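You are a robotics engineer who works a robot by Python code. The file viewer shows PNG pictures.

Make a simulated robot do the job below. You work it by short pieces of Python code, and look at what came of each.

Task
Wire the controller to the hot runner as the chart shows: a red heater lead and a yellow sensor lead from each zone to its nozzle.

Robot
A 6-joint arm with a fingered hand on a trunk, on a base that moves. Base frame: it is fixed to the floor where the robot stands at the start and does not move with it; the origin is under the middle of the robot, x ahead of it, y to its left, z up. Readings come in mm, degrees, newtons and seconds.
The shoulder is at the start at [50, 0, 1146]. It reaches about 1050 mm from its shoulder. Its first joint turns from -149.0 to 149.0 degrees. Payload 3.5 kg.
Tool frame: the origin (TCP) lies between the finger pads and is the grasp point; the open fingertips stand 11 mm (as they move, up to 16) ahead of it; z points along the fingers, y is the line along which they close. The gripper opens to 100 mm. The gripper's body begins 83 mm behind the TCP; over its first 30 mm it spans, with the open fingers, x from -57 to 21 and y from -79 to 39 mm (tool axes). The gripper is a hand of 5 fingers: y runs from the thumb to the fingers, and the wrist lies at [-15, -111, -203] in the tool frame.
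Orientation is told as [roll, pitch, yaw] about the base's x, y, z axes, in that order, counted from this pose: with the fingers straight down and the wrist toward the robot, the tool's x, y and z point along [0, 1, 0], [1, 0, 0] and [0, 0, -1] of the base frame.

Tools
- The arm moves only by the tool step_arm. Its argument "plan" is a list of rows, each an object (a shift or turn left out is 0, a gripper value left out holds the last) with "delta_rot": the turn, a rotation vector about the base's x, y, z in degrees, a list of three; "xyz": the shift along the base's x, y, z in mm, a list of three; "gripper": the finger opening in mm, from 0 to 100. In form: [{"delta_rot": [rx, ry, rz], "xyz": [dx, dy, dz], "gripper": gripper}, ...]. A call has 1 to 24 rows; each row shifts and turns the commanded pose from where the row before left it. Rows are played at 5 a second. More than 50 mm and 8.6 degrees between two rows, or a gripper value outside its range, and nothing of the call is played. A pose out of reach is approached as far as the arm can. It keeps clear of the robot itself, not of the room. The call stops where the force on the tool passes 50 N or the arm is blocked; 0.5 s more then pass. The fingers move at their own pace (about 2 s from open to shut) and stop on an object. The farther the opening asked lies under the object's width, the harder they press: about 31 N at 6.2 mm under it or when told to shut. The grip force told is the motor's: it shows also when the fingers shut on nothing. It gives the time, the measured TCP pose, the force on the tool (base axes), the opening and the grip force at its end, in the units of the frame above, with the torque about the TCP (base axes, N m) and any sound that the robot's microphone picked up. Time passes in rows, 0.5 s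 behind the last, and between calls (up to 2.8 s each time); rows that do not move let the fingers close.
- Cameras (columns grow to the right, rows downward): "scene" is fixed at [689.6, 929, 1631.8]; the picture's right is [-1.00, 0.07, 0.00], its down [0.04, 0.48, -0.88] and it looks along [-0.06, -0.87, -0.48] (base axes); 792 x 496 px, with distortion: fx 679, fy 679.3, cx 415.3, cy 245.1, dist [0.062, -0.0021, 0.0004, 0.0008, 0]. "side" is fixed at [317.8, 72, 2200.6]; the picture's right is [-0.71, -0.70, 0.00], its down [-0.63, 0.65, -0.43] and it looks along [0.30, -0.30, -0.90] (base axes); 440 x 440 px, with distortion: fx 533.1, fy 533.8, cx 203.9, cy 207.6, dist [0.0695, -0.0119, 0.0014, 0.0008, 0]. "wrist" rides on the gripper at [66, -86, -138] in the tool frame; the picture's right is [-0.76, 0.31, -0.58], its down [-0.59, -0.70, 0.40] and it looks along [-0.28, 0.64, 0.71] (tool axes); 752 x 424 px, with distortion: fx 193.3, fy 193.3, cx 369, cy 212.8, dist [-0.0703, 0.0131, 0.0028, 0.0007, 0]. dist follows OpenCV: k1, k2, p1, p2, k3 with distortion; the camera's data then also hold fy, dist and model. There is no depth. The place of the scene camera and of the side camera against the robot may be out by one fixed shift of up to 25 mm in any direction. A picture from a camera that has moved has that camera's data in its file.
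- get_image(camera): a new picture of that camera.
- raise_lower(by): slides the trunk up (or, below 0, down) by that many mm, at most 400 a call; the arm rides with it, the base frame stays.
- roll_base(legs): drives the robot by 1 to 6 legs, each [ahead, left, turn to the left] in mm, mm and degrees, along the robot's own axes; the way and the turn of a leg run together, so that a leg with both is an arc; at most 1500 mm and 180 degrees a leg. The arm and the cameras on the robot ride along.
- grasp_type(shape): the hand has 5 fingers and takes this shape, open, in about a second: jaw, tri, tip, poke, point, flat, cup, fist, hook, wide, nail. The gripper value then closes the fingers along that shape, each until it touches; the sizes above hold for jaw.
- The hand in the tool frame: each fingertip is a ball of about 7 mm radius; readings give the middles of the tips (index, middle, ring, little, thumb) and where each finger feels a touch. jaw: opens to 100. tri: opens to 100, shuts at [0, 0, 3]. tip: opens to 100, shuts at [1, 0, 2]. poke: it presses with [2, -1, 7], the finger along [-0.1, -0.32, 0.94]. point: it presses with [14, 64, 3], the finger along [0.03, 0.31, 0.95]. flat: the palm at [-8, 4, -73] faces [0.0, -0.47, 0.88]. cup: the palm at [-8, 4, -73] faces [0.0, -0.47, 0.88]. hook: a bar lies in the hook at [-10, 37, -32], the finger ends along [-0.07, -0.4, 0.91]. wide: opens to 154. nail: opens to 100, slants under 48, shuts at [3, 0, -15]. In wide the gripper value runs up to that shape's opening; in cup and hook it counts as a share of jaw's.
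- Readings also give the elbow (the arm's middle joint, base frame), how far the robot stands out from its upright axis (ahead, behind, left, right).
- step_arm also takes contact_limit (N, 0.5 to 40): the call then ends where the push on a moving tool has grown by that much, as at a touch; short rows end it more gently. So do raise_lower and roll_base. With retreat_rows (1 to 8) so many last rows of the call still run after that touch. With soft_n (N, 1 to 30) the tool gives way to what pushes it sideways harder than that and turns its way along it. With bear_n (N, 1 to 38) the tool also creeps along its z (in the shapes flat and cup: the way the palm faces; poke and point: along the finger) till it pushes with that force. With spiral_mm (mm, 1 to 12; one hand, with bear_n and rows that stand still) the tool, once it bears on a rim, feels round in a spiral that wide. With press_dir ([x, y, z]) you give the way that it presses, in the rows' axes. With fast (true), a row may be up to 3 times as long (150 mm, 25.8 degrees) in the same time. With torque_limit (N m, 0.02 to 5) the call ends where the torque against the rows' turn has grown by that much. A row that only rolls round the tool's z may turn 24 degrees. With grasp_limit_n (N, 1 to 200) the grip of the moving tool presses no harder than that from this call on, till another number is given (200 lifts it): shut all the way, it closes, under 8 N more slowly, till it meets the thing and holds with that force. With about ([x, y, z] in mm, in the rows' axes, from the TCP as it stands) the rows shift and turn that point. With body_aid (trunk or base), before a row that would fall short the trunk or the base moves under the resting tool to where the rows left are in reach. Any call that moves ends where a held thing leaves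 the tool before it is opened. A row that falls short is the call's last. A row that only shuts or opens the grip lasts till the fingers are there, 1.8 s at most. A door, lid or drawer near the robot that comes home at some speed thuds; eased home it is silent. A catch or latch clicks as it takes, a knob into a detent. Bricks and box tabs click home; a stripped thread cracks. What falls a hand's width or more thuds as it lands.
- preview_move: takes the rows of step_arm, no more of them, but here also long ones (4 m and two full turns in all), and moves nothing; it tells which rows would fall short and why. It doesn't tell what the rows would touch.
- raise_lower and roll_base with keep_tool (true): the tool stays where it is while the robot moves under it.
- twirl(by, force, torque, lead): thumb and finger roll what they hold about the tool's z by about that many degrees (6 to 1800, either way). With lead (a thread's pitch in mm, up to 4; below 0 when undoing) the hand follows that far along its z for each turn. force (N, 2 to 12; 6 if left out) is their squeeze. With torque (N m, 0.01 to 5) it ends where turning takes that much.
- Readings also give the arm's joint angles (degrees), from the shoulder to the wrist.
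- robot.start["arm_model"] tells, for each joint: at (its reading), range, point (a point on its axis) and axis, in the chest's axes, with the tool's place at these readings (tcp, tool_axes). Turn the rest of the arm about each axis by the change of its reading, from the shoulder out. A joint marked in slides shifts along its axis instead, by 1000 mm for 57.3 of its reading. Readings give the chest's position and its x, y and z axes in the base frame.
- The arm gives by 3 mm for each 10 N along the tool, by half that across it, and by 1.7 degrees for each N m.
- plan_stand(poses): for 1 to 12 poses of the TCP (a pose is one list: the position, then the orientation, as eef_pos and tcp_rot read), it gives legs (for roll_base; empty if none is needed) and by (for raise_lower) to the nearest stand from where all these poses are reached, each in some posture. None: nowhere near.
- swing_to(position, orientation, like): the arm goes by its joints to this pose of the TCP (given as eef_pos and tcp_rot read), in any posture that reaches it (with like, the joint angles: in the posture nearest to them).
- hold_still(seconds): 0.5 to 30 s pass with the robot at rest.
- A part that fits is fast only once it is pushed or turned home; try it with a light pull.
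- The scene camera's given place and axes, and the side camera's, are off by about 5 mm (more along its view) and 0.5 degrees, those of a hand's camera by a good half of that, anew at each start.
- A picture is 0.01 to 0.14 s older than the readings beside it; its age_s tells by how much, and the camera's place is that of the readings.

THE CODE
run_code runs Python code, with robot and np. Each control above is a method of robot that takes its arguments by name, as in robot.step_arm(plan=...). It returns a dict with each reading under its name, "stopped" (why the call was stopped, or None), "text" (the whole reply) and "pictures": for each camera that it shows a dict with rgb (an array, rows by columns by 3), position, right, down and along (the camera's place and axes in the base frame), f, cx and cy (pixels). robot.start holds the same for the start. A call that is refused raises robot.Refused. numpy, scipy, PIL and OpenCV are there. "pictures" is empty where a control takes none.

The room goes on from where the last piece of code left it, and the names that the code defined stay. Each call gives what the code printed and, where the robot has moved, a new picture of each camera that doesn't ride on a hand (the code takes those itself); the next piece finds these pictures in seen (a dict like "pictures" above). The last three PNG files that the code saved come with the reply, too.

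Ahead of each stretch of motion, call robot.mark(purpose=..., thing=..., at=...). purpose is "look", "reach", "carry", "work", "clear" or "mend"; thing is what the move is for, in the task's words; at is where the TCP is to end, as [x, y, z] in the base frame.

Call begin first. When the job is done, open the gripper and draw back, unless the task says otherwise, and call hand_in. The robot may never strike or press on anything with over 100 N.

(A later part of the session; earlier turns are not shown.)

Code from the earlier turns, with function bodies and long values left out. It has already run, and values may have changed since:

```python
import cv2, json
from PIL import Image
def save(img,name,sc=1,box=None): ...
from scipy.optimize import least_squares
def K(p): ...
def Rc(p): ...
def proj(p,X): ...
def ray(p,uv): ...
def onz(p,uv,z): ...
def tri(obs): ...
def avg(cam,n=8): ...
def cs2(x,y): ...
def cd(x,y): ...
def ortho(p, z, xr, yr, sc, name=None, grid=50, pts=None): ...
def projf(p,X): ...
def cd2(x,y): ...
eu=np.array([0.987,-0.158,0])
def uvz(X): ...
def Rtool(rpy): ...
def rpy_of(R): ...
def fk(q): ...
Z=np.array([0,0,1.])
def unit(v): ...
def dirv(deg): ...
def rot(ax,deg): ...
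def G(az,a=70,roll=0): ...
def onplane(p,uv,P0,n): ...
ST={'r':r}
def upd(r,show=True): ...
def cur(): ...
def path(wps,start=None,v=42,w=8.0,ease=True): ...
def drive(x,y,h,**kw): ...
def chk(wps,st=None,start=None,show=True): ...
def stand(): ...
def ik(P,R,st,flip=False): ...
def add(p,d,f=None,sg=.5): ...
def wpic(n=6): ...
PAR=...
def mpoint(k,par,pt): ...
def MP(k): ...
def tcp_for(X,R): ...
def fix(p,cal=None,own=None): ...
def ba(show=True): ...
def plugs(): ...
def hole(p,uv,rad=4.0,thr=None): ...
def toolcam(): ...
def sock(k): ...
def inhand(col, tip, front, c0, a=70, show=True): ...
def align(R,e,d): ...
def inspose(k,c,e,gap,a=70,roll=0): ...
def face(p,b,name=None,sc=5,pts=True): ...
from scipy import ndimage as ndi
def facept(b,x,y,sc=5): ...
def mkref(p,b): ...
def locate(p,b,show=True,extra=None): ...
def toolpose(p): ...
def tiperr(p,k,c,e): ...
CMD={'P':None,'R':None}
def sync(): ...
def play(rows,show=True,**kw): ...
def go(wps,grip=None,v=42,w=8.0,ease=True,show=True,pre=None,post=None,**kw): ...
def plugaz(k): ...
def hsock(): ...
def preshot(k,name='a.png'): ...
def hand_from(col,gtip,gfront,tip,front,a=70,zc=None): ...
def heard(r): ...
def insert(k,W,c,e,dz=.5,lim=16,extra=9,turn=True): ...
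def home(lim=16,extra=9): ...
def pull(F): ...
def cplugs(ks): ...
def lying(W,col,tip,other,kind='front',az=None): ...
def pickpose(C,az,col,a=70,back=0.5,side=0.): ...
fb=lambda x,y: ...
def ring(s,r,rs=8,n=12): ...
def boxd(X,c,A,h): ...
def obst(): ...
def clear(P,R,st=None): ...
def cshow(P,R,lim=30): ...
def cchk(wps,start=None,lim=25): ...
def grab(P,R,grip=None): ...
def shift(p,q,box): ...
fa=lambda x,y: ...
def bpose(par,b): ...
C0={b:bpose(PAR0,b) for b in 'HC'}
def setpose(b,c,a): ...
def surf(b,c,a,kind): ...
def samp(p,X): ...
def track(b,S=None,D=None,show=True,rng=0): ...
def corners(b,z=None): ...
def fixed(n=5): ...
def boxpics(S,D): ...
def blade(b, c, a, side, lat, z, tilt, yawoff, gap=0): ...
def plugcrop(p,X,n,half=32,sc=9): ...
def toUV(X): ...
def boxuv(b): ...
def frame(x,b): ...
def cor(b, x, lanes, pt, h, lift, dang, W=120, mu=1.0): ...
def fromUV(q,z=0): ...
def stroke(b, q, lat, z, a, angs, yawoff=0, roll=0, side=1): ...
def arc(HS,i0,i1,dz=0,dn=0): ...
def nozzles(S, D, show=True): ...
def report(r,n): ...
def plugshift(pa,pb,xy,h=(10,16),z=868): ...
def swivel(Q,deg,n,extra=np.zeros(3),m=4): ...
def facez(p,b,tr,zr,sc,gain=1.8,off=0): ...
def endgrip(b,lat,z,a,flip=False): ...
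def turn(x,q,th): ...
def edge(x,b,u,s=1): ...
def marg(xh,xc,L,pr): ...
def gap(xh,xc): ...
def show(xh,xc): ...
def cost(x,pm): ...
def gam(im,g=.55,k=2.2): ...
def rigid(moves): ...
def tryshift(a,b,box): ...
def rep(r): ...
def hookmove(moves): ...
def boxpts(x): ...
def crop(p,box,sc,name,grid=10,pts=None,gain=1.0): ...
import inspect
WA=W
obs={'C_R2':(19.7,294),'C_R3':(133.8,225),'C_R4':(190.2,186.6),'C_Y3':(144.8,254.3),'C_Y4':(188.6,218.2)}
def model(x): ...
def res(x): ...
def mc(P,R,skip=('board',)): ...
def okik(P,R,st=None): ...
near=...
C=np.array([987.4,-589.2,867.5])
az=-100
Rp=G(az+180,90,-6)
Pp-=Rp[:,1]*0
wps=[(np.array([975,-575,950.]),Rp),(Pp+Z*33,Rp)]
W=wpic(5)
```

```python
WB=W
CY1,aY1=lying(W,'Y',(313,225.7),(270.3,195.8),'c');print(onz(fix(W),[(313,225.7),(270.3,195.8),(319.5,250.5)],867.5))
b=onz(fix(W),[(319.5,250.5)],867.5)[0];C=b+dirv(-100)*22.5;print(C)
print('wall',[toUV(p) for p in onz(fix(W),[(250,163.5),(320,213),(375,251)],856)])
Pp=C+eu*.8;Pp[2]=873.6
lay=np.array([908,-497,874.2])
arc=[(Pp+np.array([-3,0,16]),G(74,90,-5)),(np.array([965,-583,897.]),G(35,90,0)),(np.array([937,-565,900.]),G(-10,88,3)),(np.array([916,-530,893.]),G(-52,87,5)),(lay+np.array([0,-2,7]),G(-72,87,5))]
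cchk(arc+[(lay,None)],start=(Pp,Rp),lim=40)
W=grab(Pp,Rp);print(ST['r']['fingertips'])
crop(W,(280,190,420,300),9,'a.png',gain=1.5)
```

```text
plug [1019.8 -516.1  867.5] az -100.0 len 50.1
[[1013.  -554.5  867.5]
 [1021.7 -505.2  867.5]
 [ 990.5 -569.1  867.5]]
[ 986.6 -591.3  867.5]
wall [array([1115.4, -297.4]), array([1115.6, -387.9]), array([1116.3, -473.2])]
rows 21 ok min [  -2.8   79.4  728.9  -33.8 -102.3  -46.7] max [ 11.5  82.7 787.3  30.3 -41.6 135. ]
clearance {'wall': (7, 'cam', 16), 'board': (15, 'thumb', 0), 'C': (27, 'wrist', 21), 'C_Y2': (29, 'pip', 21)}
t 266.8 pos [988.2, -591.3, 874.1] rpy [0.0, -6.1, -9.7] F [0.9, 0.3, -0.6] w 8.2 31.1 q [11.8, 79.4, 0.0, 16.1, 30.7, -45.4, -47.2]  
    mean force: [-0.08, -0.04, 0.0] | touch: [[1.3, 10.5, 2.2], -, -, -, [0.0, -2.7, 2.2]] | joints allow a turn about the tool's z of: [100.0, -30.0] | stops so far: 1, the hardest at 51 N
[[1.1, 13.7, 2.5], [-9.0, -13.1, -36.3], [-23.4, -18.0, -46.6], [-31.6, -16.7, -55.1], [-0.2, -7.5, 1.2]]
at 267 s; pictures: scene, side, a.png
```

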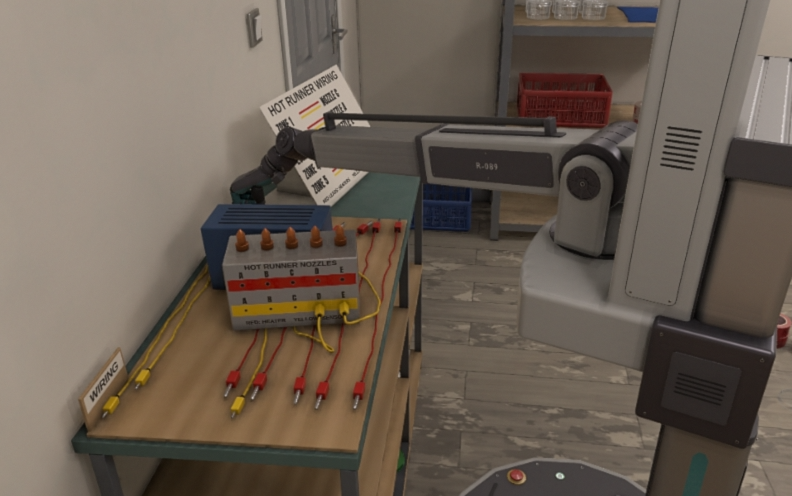

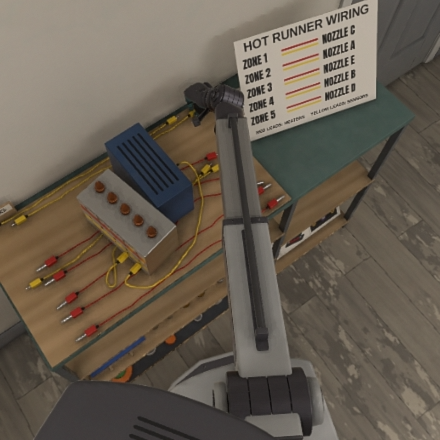

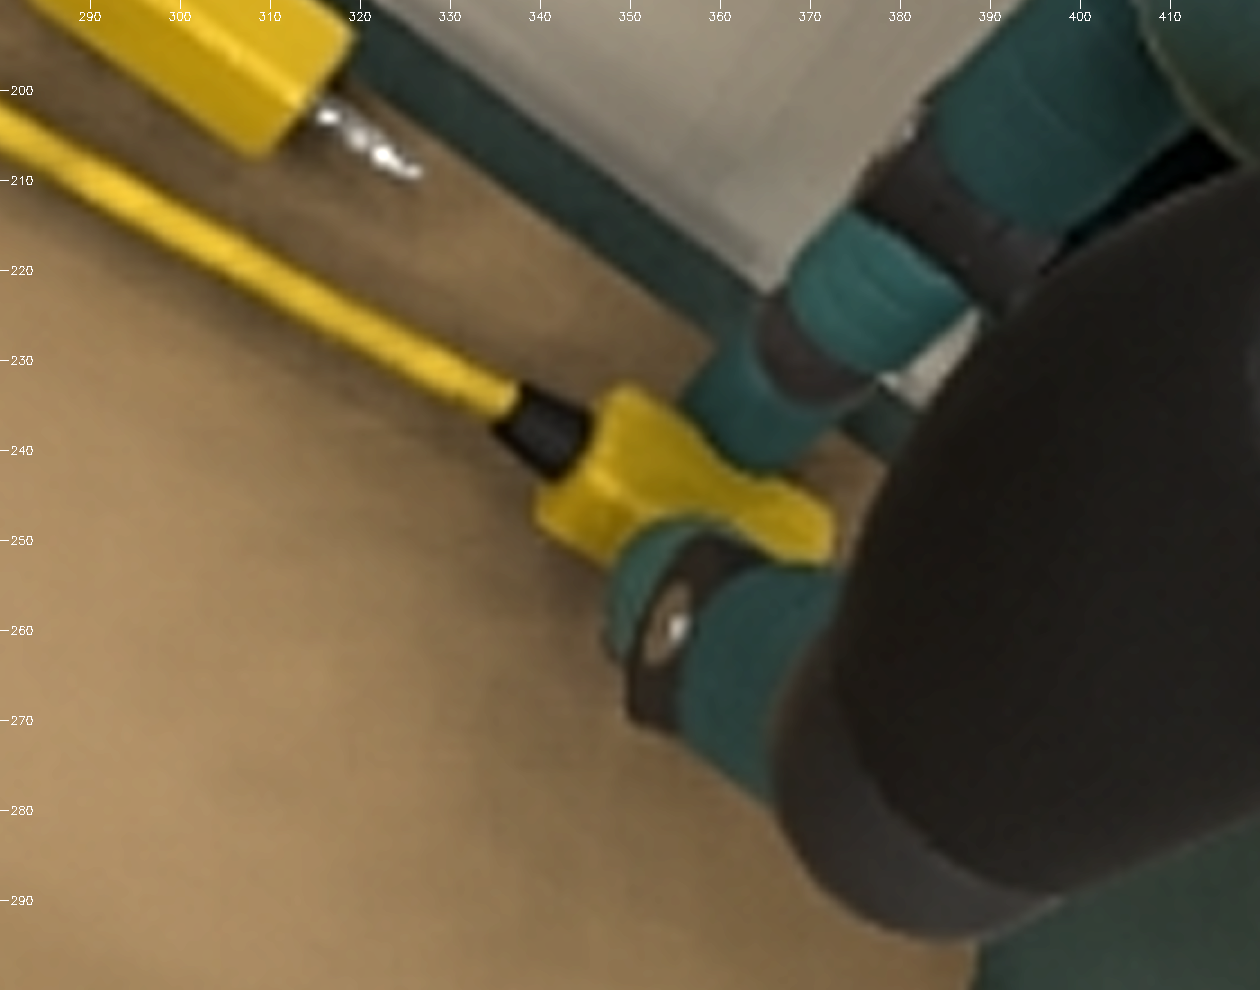

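```python
WALLU=1116
lay=np.array([906,-504,874.0])
arc=[(Pp+np.array([-4,0,16]),G(75,90,-5)),(np.array([957,-588,897.]),G(42,90,0)),(np.array([925,-572,900.]),G(0,88,3)),(np.array([905,-538,893.]),G(-48,86,6)),(lay+np.array([0,-2,7]),G(-74,87,6)),(lay,None)]
cchk(arc,lim=40)
robot.mark(purpose='carry',thing='yellow sensor lead, controller end',at=lay.tolist())
r=go(arc,v=14,w=8)
W=wpic(4);print(ST['r']['fingertips'])
Image.fromarray(cv2.resize(np.clip(W['rgb']*1.3,0,255).astype(np.uint8),None,fx=1.9,fy=1.9,interpolation=cv2.INTER_CUBIC)).save('b.png')
crop(W,(280,190,420,300),9,'a.png',gain=1.5)
```

```text
rows 21 ok min [  -2.    79.4  717.9  -33.  -102.2  -47. ] max [ 11.5  82.5 788.8  30.5 -42.2 136.2]
clearance {'wall': (11, 'pip', 0), 'board': (16, 'thumb', 0), 'C': (37, 'wrist', 21), 'C_Y2': (35, 'pip', 21)}
t 271.7 pos [904.1, -504.9, 875.0] rpy [3.0, 6.3, -163.9] F [0.5, -0.2, 0.7] w 8.2 30.9 q [-1.7, 81.5, 0.0, 17.6, -23.4, -101.8, 136.0]  
    touch: [[1.3, 9.3, 1.7], -, -, -, [1.2, -4.0, 2.1]] | joints allow a turn about the tool's z of: [20.0, -260.0] | stops so far: 1, the hardest at 51 N
[[1.1, 12.7, 2.8], [-8.4, -16.3, -50.3], [-22.2, -20.0, -56.4], [-32.3, -17.2, -62.1], [0.4, -9.1, 2.2]]
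at 272 s; pictures: scene, side, b.png, a.png
```

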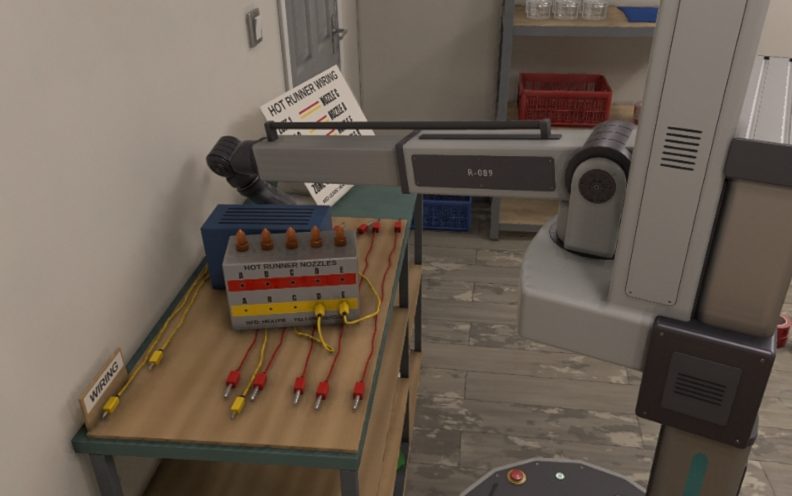

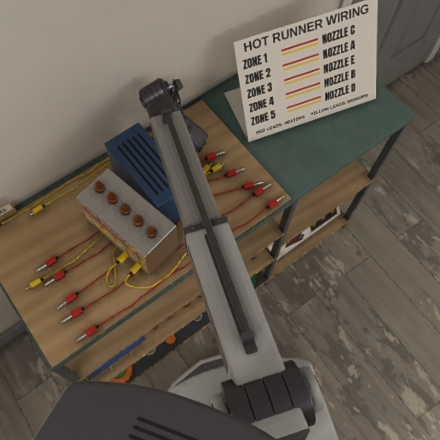

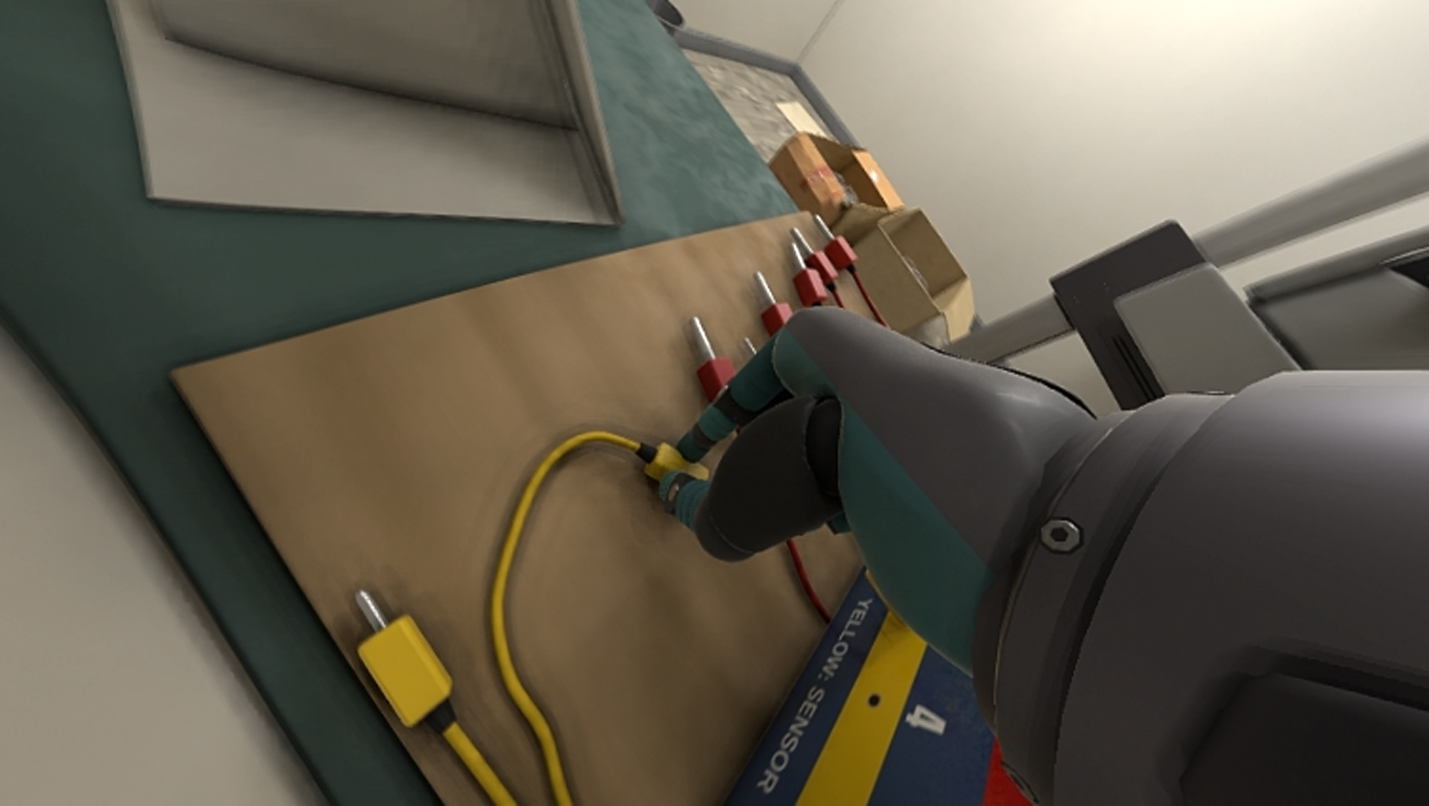

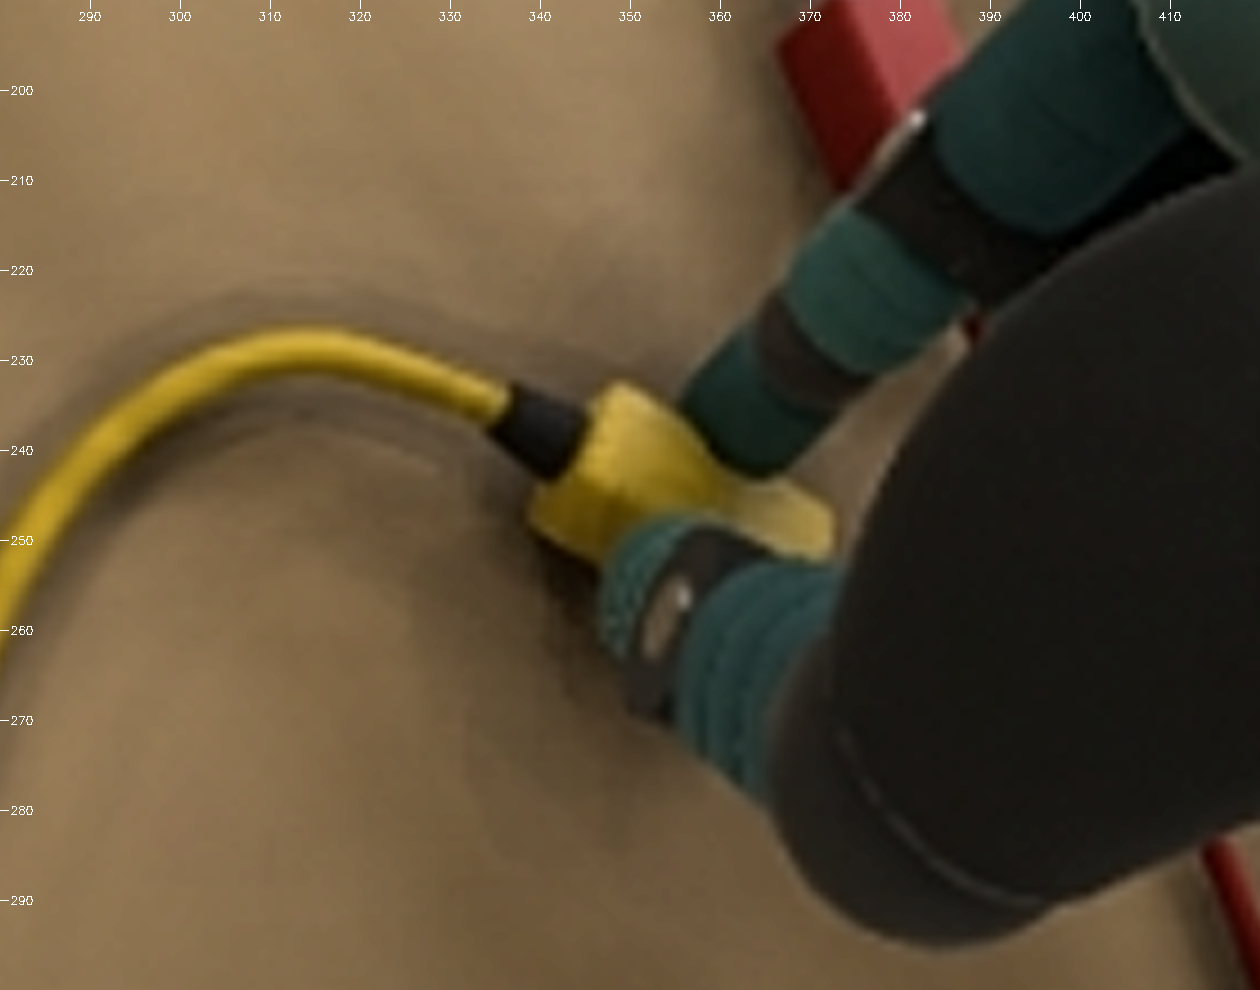

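```python
P,R=cur();C=np.array([902.5,-505.5,867.5]);az=108
Pg,Rg=pickpose(C,az,'Y',a=77,back=2)
wps=[(P+Z*22,R),(np.array([900,-515,925.]),G(-30,88,4)),(np.array([903,-515,928.]),G(45,84,0)),(Pg+Z*35,Rg)]
cchk(wps,lim=40)
robot.mark(purpose='reach',thing='yellow sensor lead, controller end',at=Pg.tolist())
play([{'gripper':26}],show=False)
go(wps,v=14,w=8.3)
W=wpic(5)
Image.fromarray(cv2.resize(np.clip(W['rgb']*1.3,0,255).astype(np.uint8),None,fx=1.9,fy=1.9,interpolation=cv2.INTER_CUBIC)).save('b.png')
crop(W,(280,210,400,320),10,'a.png',gain=1.5,pts=proj(fix(W),[C,C+dirv(az)*28,C+dirv(az)*14]))
```

```text
rows 25 ok min [  -2.5   81.5  630.7  -33.3 -103.4  -65.7] max [ 14.5  84.5 787.9  39.3 -46.  136.1]
clearance {'C': (38, 'wrist', 0), 'C_Y2': (35, 'pip', 0), 'wall': (24, 'j6', 0), 'board': (23, 'thumb', 0)}
t 277.0 pos [901.3, -515.5, 926.9] rpy [4.8, 2.1, -75.0] F [0.1, 0.1, 0.1] w 25.8 0.0 q [1.7, 83.7, 0.0, 9.6, -24.3, -56.7, 53.6]  
    joints allow a turn about the tool's z of: [100.0, -160.0] | stops so far: 1, the hardest at 51 N
t 279.8 pos [904.2, -508.8, 908.2] rpy [12.7, 0.0, 17.9] F [0.5, -0.4, 0.2] w 25.8 0.0 q [14.7, 82.1, 0.0, 14.7, 39.1, -76.8, -65.7]  
    joints allow a turn about the tool's z of: [160.0, -10.0] | stops so far: 1, the hardest at 51 N
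at 280 s; pictures: scene, side, b.png, a.png
```

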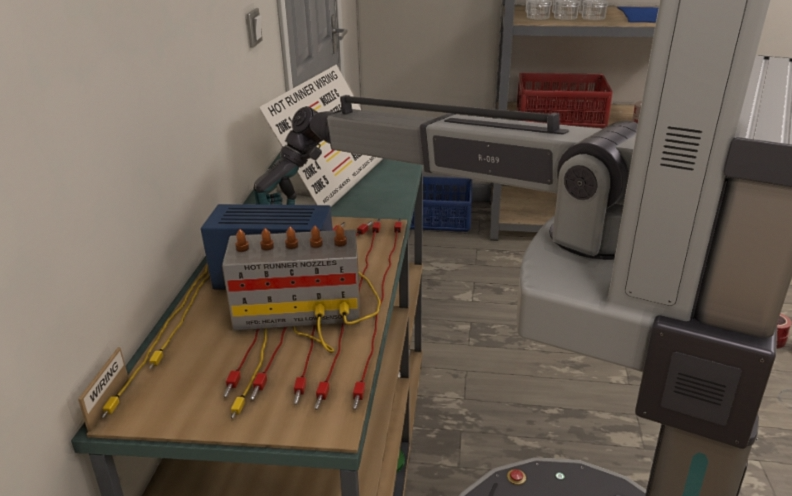

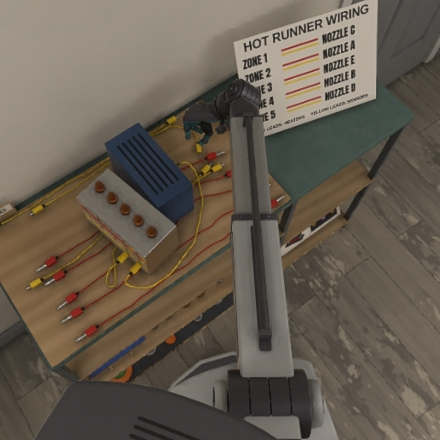

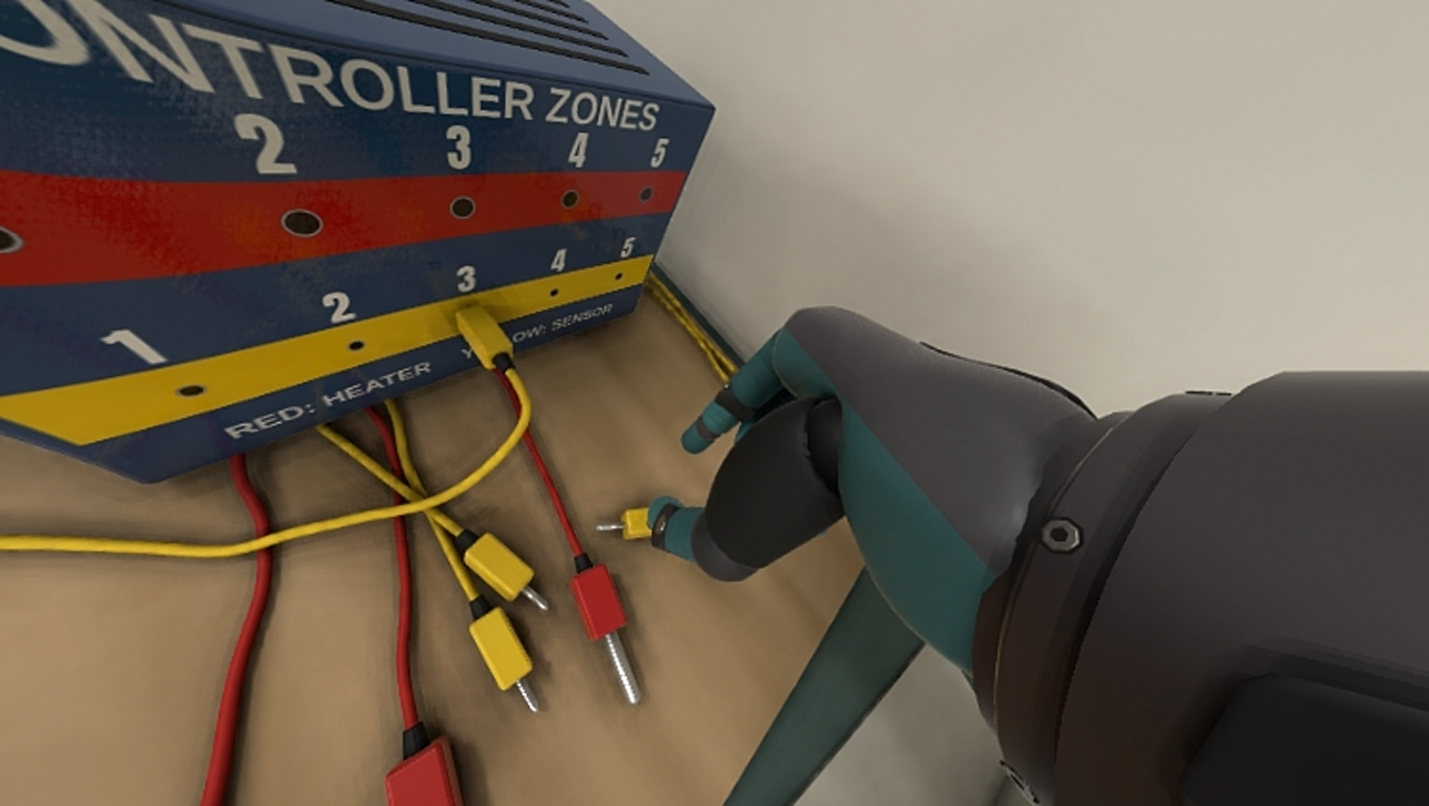

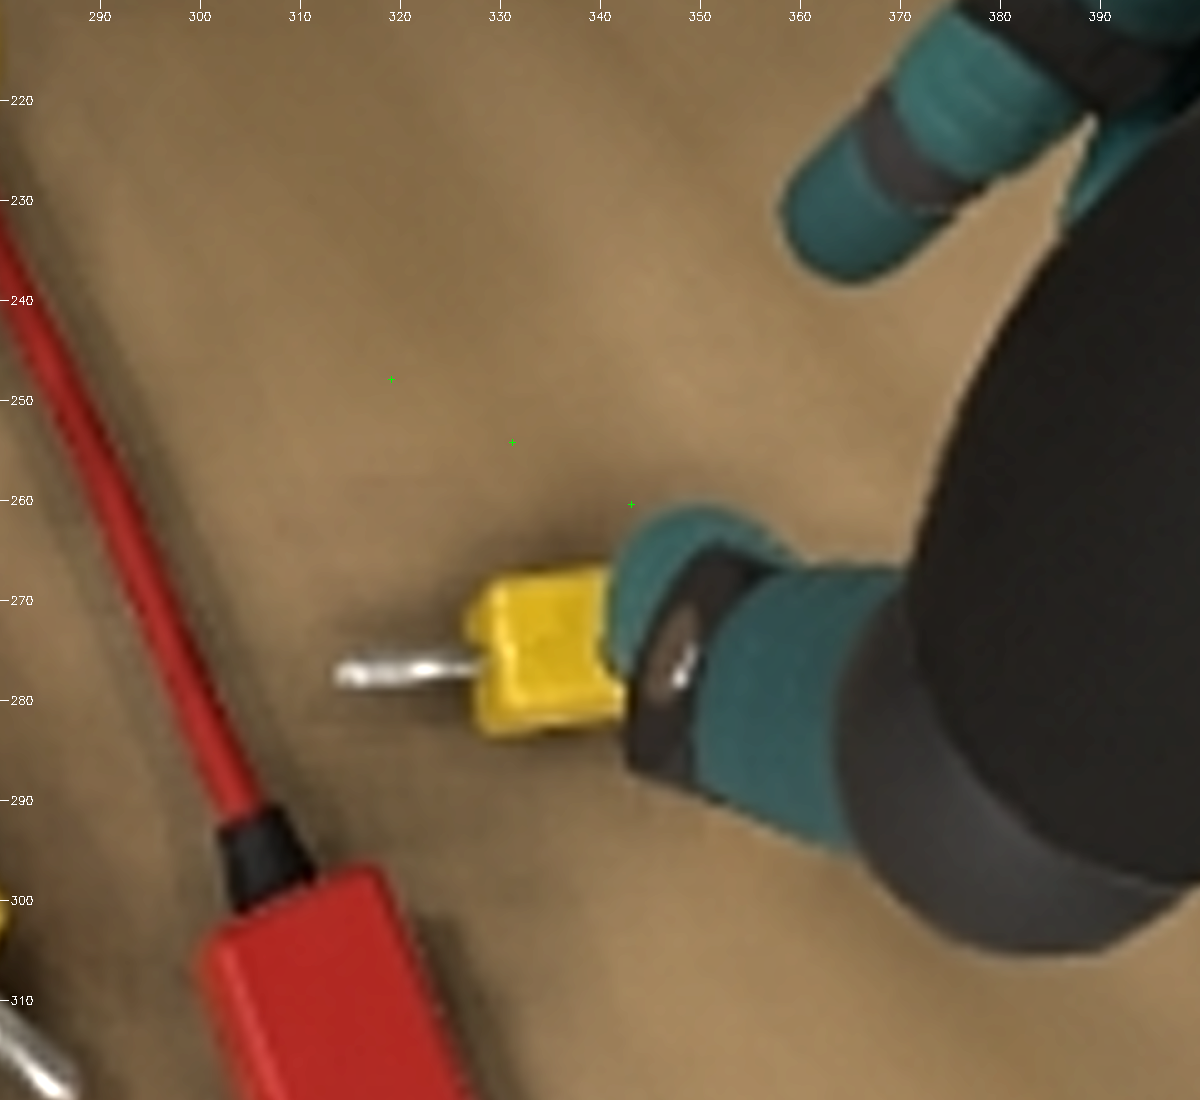

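```python
WC=W;locate(W,'C');print(W['own'])
C,az=lying(W,'Y',(313.5,277.3),(329,276.3),'front')
W['own']=None;C,az=lying(W,'Y',(313.5,277.3),(329,276.3),'front')
for daz in (0,-8,-15):
  for a in (77,85):
    for roll in (0,5):
      Pg,Rg=pickpose(C,az+daz,'Y',a=a,back=2);Rg=G(az+daz,a,roll);print(daz,a,roll,okik(Pg,Rg),mc(Pg,Rg),ik(Pg,Rg,stand()).round())
Pg,Rg=pickpose(C,az,'Y',a=85,back=2)
rows,_,_=path([(Pg+Z*30,Rg),(Pg,Rg)],(CMD['P'],CMD['R']),14);print(robot.preview_move(plan=rows)['text'])
```

```text
own [1.73, 0.99, 1.28, -0.35, -0.49, 1.21] corr 0.60
[ 1.7  1.   1.3 -0.4 -0.5  1.2]
plug [ 893.  -514.7  867.5] az 139.4 len 14.9
plug [ 890.5 -515.3  867.5] az 138.1 len 14.8
0 77 0 True (10, 'chart', 'j6') [ 14.  80. 803.  37. -94. -90.]
0 77 5 True (18, 'chart', 'j6') [ 13.  81. 801.  32. -93. -88.]
0 85 0 True (37, 'chart', 'j6') [ 14.  80. 775.  37. -88. -95.]
0 85 5 True (45, 'chart', 'j6') [ 13.  81. 773.  32. -87. -93.]
-8 77 0 True (24, 'chart', 'j6') [ 15.  80. 788.  38. -89. -84.]
-8 77 5 True (28, 'chart', 'j6') [ 14.  81. 788.  33. -89. -82.]
-8 85 0 True (51, 'chart', 'j6') [ 15.  80. 759.  38. -83. -89.]
-8 85 5 True (55, 'chart', 'j6') [ 13.  81. 760.  33. -83. -86.]
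-15 77 0 True (37, 'chart', 'j6') [ 15.  80. 773.  39. -85. -79.]
-15 77 5 True (38, 'chart', 'j6') [ 14.  81. 775.  34. -85. -77.]
-15 85 0 True (59, 'chart', 'wrist') [ 15.  80. 746.  38. -79. -84.]
-15 85 5 True (65, 'chart', 'wrist') [ 13.  81. 748.  33. -79. -81.]
every row is in reach
fingertips at the last pose, as now bent (base frame): [[906.0, -502.0, 869.0], [893.0, -534.0, 905.0], [902.0, -548.0, 910.0], [910.0, -554.0, 919.0], [878.0, -534.0, 870.0]]
at 280 s; pictures: scene, side
```

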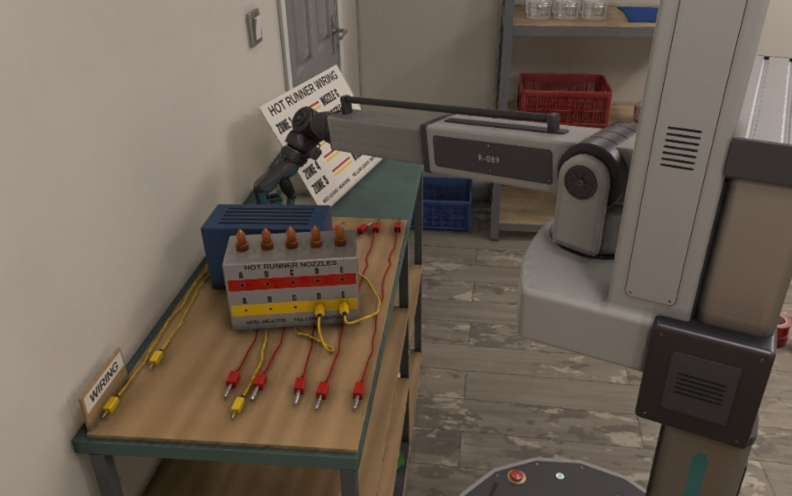

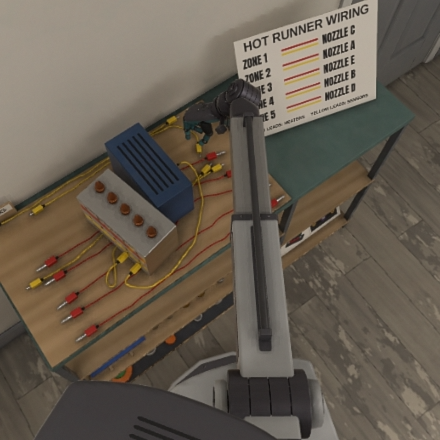

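```python
def blob(p,uv,r=5):
    g=p['rgb'].astype(float).sum(2);x,y=int(round(uv[0])),int(round(uv[1]));x0=max(x-r,0);s=g[y-r:y+r+1,x0:x+r+1]
    th=(np.percentile(s,60)+s.min())/2;lab,n=ndi.label(s<th);i=lab[np.unravel_index(ndi.gaussian_filter(s,.8).argmin(),s.shape)];w=(lab==i)*(th-s);cy,cx=ndi.center_of_mass(w>0);return (x0+cx,y-r+cy)
g0={'C_R1':(158.8,117.3,12),'C_R2':(243.3,109,8),'C_R3':(299.8,105,6),'C_R4':(340,102,5),'C_Y0':(100.3,205.3,8),'C_Y1':(187.3,181.8,6),'C_Y3':(291.3,153.8,4),'C_Y4':(325.6,145.3,3)}
oC={k:blob(WC,v[:2],v[2]) for k,v in g0.items()};print(oC)
OBS=[(WA,obs),(WC,oC),(WB,{'C_Y4':(17.3,108.2)})]
c_,a_=bpose(PAR,'C')
def model(x,k):
    n=dirv(a_+x[2]);t=np.cross(Z,n);f=c_+np.r_[x[:2],0]+n*54.25;s=(int(k[3])-2)*PAR['Cs'];z=PAR['Cz'+k[2]]
    return f+t*s+Z*(z+x[3]+np.radians(x[4])*s)+n*np.radians(x[5])*(z-935)
def res(x):
    o=[x[0]/4,x[1]/4,x[2]/2,x[3]/1,x[4]/.7,x[5]/.7]
    for i,(p,ob) in enumerate(OBS):
        own=x[6+6*i:12+6*i];q=fix(p,own=own);o+=list(own/np.r_[[.8]*3,[.2]*3])
        for k in ob: o+=list((proj(q,model(x,k))[0]-ob[k])/.5)
    return np.array(o)
so=least_squares(res,np.zeros(24));print(np.round(so.x,2).reshape(4,6).tolist(),np.round(so.fun,1))
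cn=c_+np.r_[so.x[:2],0];print('centre',cn,'az',a_+so.x[2],'moved',np.linalg.norm(cn-C0['C'][0]))
crop(WC,(0,60,380,424),3.7,'a.png',gain=1.5,pts=[proj(fix(WC,own=so.x[12:18]),model(so.x,'C_%s%d'%(c,i)))[0] for c in 'RY' for i in range(5)])
```

```text
{'C_R1': (np.float64(158.78807947019868), np.float64(116.90728476821192)), 'C_R2': (np.float64(243.19444444444446), np.float64(108.84722222222223)), 'C_R3': (np.float64(299.64864864864865), np.float64(104.29729729729729)), 'C_R4': (np.float64(339.57142857142856), np.float64(101.80952380952381)), 'C_Y0': (np.float64(100.48936170212767), np.float64(205.12765957446808)), 'C_Y1': (np.float64(187.0), np.float64(181.5)), 'C_Y3': (np.float64(291.2), np.float64(153.6)), 'C_Y4': (np.float64(325.0), np.float64(145.0))}
[[0.33, -0.18, 0.22, -0.02, -1.01, 0.71], [0.48, 0.01, -0.46, -0.04, -0.11, -0.01], [-0.32, 0.03, 0.58, -0.09, -0.53, -0.03], [-0.17, -0.03, -0.12, -0.02, -0.0, 0.04]] [ 0.1 -0.   0.1 -0.  -1.4  1.   0.6  0.  -0.6 -0.2 -0.5 -0.   0.2 -0.1 -0.1  0.4 -0.4  0.3  0.2 -0.5 -0.2 -0.3 -0.4  0.   0.7 -0.4 -2.7 -0.2 -2.
  0.4 -0.6  0.1 -0.1  0.1  0.1  0.1  0.8 -0.1  1.3 -0.4  0.8 -0.5  1.  -0.2 -0.2 -0.  -0.1 -0.1 -0.   0.2 -0.   0.1]
centre [ 890.5 -331.6    0. ] az -97.39692210512295 moved 40.922837728600705
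at 280 s; pictures: a.png
```

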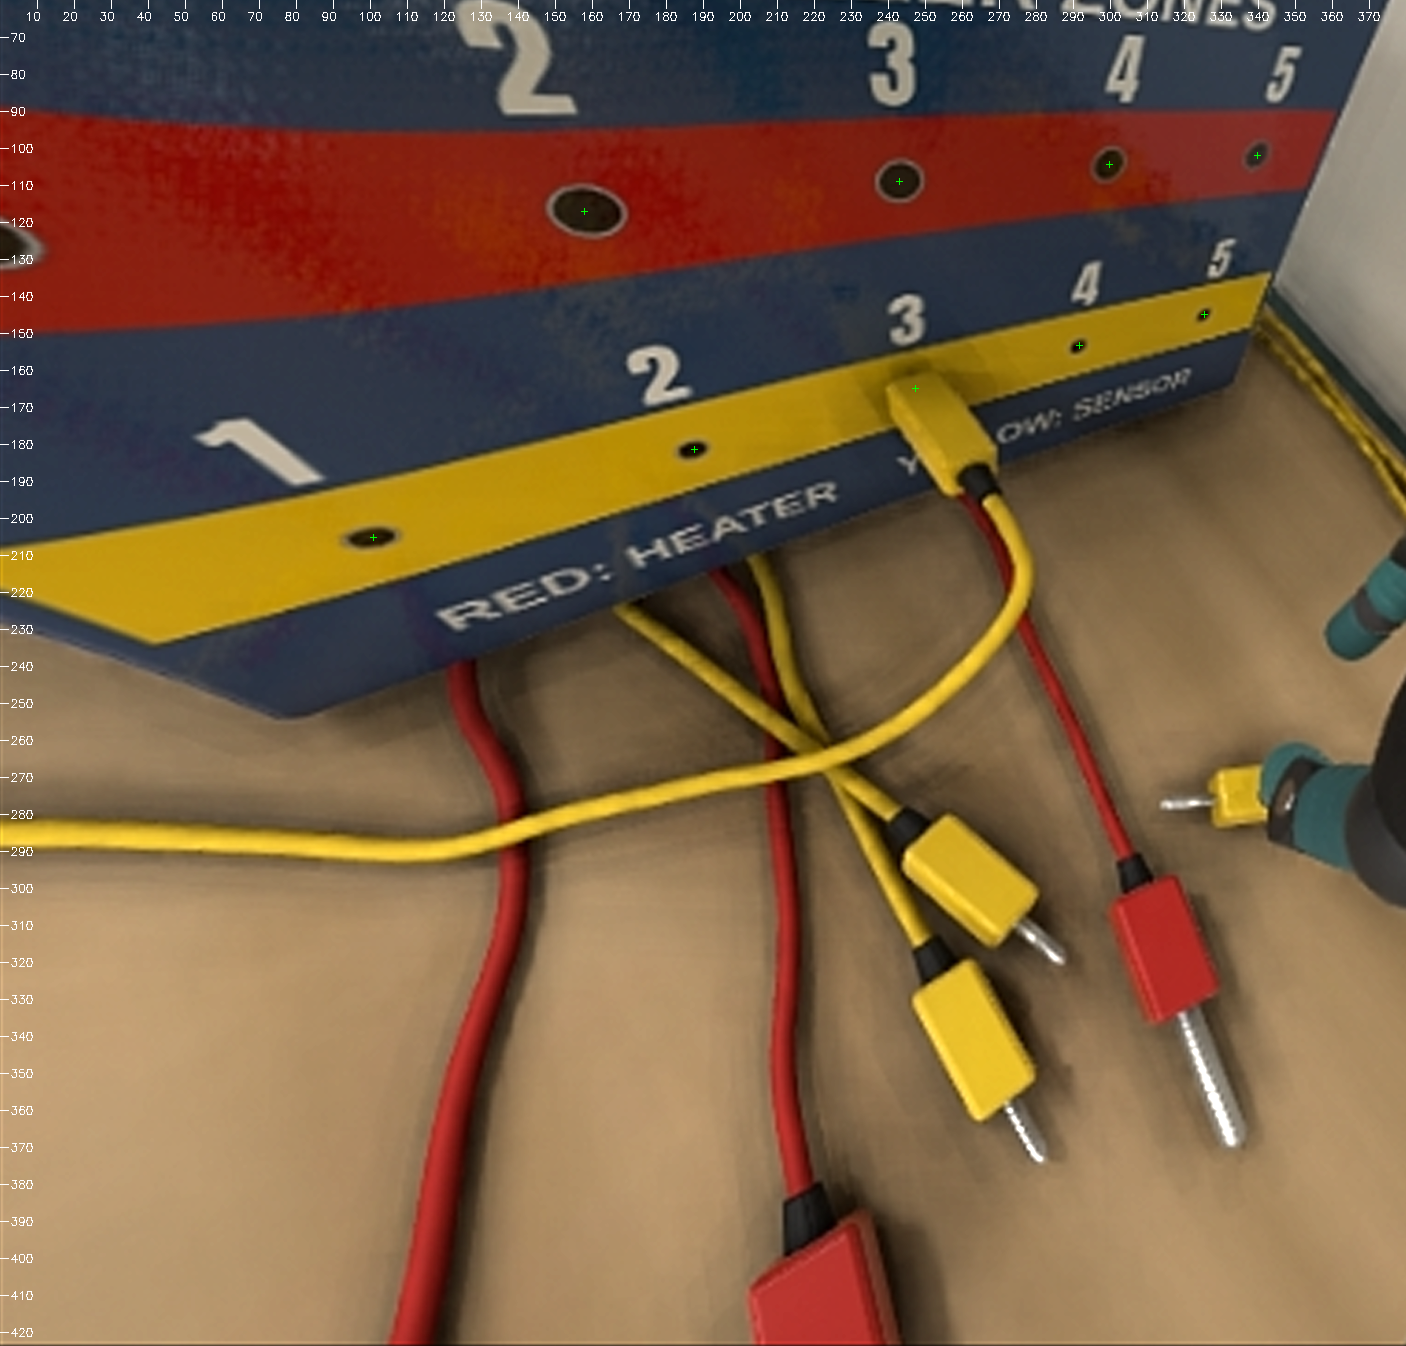

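```python
setpose('C',cn,a_+so.x[2]);PAR['Ck']=-1.15;PAR['Cp']=0.7;PAR['Hk']=0.;PAR['Hp']=0.
def bframe(b):
    n=dirv(PAR[b+'a']);t=np.cross(Z,n);M=rot(n,PAR[b+'k'])@rot(t,PAR[b+'p'])
    return np.array([PAR[b+'x'],PAR[b+'y'],935.]),M@t,M@Z,M@n
def MP(k):
    o,t,up,n=bframe(k[0]);return o+t*(int(k[3])-2)*PAR[k[0]+'s']+up*(PAR[k[0]+'z'+k[2]]-935)
def sock(k): return MP(k),bframe(k[0])[3]
print(np.round(bframe('C'),3).tolist(),MP('C_R4'),model(so.x,'C_R4'),MP('C_Y0'),model(so.x,'C_Y0'))
src=inspect.getsource(locate).replace("n=dirv(PAR[b+'a']);t=np.cross(Z,n);o=np.array([PAR[b+'x'],PAR[b+'y'],0])","o,t,up,n=bframe(b)").replace("(X[...,2]-PAR","((X-o)@up+935-PAR")
exec(src);LOCSRC=src
def face(p,b,name=None,sc=5,pts=True):
    o,t,up,n=bframe(b);T,ZZ=np.meshgrid(np.arange(-125,125,1/sc),np.arange(1015,858,-1/sc))
    X=o+T[...,None]*t+(ZZ[...,None]-935)*up
    uv=projf(fix(p),X.reshape(-1,3)).reshape(T.shape+(2,)).astype(np.float32)
    im=np.clip(cv2.remap(p['rgb'],uv[...,0],uv[...,1],cv2.INTER_CUBIC)*1.4,0,255).astype(np.uint8)
    if pts:
        for c in 'RY':
            for i in range(5): cv2.drawMarker(im,(int(round((125+(i-2)*PAR[b+'s'])*sc)),int(round((1015-PAR[b+'z'+c])*sc))),(0,255,0),cv2.MARKER_CROSS,9,1)
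    if name: Image.fromarray(im).save(name)
    return im
for p in (WA,WC): locate(p,'C')
face(WC,'C','a.png')
q=fix(WC);o,t,up,n=bframe('C')
LE={'R1':[(261,194),(276,228),(291,262),(304.5,291.5)],'Y4':[(167,223.5),(205,251),(241.5,280.5)],'Y3':[(204,210.5),(212,237),(221,258),(249,315.5)],'R2':[(193,214),(207,240),(211,280),(211,345),(216,380)],'R3':[(124.5,239),(128,255),(138,280),(136,310),(122,360),(111,423)]}
for k,v in LE.items():
    X=onz(q,v,862.5);print(k,[(round((x-o)@t),round((x-o)@n)) for x in X],'len',np.linalg.norm(np.diff(X,axis=0),axis=1).sum().round())
LY={}
LY['Y4']=lying(WC,'Y',(287,320),(241.5,280.5),'boot');LY['Y3']=lying(WC,'Y',(282,373.3),(249,315.5),'boot');LY['R1']=lying(WC,'R',(334,369),(304.5,291.5),'boot')
print(lying(WC,'Y',(313.5,277.3),(329,276.3),'front'))
```

```text
[[883.486, -385.351, 935.0], [0.991, -0.129, -0.02], [0.018, -0.015, 1.0], [-0.129, -0.992, -0.012]] [ 973.7 -397.4  961. ] [ 973.2 -397.3  961.2] [ 793.3 -373.3  909.1] [ 793.8 -373.4  908.9]
own [1.02, -0.7, -1.89, 0.34, 0.41, 0.09] corr 0.86
own [0.19, 0.05, 0.19, 0.29, -0.02, 0.54] corr 0.93
R1 [(10, 5), (2, 49), (-5, 87), (-11, 118)] len 115.0
Y4 [(-72, -2), (-58, 38), (-47, 77)] len 83.0
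Y3 [(-43, -1), (-48, 28), (-51, 50), (-56, 106)] len 108.0
R2 [(-52, -2), (-53, 29), (-65, 64), (-84, 107), (-91, 128)] len 137.0
R3 [(-99, -2), (-101, 12), (-102, 35), (-109, 56), (-123, 81), (-133, 109)] len 118.0
plug [ 827.4 -476.6  867.5] az -84.4 len 50.0
plug [ 809.9 -502.   867.5] az -100.6 len 49.0
plug [ 847.4 -518.2  868.5] az -112.5 len 65.2
plug [ 890.8 -515.1  867.5] az 138.6 len 14.8
(array([ 890.8, -515.1,  867.5]), 138.58184449560122)
at 280 s; pictures: a.png
```

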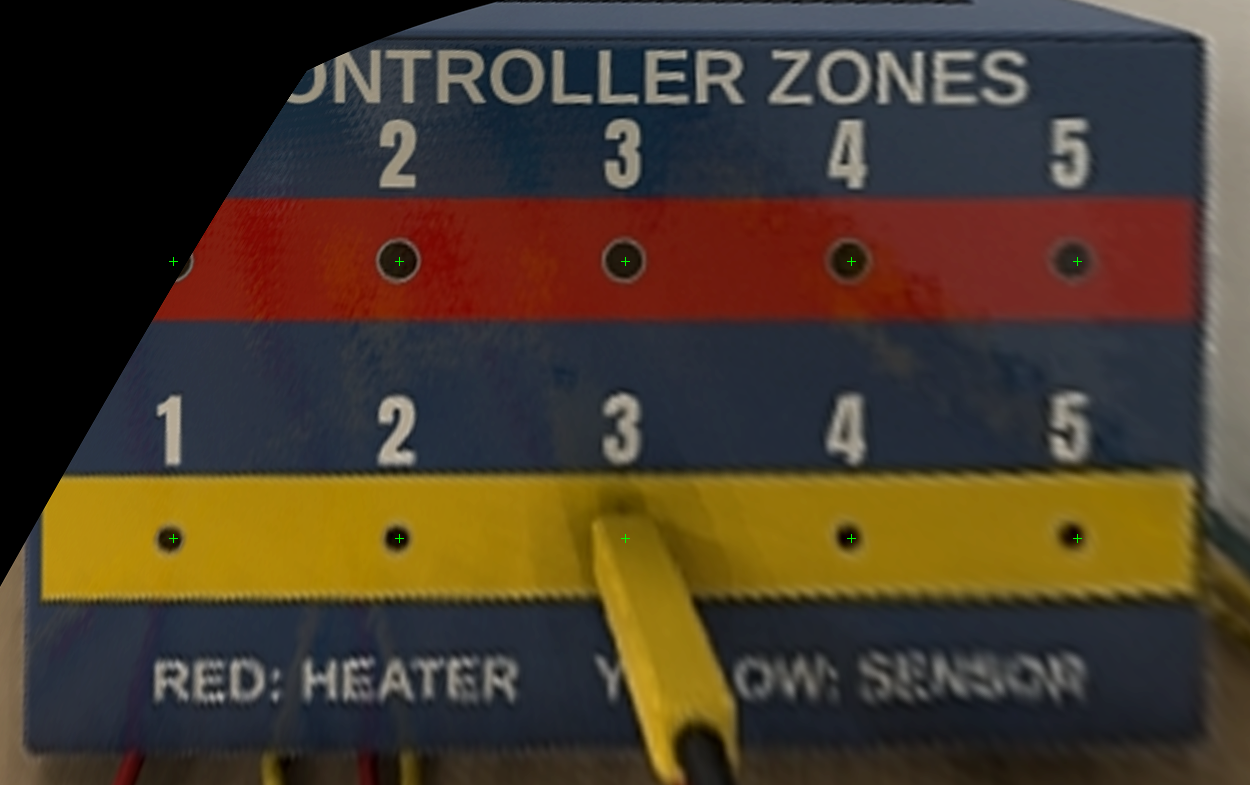

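```python
C=np.array([890.7,-515.2,867.5]);az=136;A=80
Pg,Rg=pickpose(C,az,'Y',a=A,back=2.5,side=0.)
wps=[(Pg+Z*20,Rg)]
cchk(wps+[(Pg,Rg)],lim=45)
robot.mark(purpose='reach',thing='yellow sensor lead, controller end',at=Pg.tolist())
go(wps+[(Pg,Rg)],v=12,w=7)
r=play([{'gripper':0}])
if r['grasp_force']<22: r=play([{}])
W=wpic(4);ST['gp']=W;ST['gcmd']=CMD['P'].copy();print(ST['r']['fingertips'])
crop(W,(305,205,390,275),12,'a.png',gain=1.5)
```

```text
rows 5 ok min [ 14.4  80.3 736.4  37.  -91.6 -90.2] max [ 14.9  82.3 789.2  39.3 -76.9 -65.7]
clearance {'chart': (23, 'j6', 5), 'board': (18, 'thumb', 5)}
t 281.6 pos [893.4, -516.7, 872.6] rpy [10.3, 0.1, 46.1] F [-0.3, 0.7, 1.1] w 25.8 0.1 q [14.5, 80.3, 0.0, 17.8, 36.8, -90.9, -90.2]  
    joints allow a turn about the tool's z of: [190.0, -10.0] | stops so far: 1, the hardest at 51 N
t 283.3 pos [893.4, -516.7, 872.9] rpy [10.3, 0.2, 46.1] F [-1.0, -0.4, 0.3] w 5.5 30.8 q [14.5, 80.3, 0.0, 17.8, 36.8, -90.8, -90.2]  
    mean force: [0.18, 0.04, 0.15] | touch: [[1.0, 7.8, 1.4], -, -, -, [0.1, -4.7, 1.8]] | joints allow a turn about the tool's z of: [190.0, -10.0] | stops so far: 1, the hardest at 51 N
[[1.4, 11.1, 2.0], [-7.6, -14.3, -37.9], [-23.2, -17.5, -46.3], [-30.7, -17.3, -55.6], [-0.7, -10.7, 2.1]]
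at 283 s; pictures: scene, side, a.png
```

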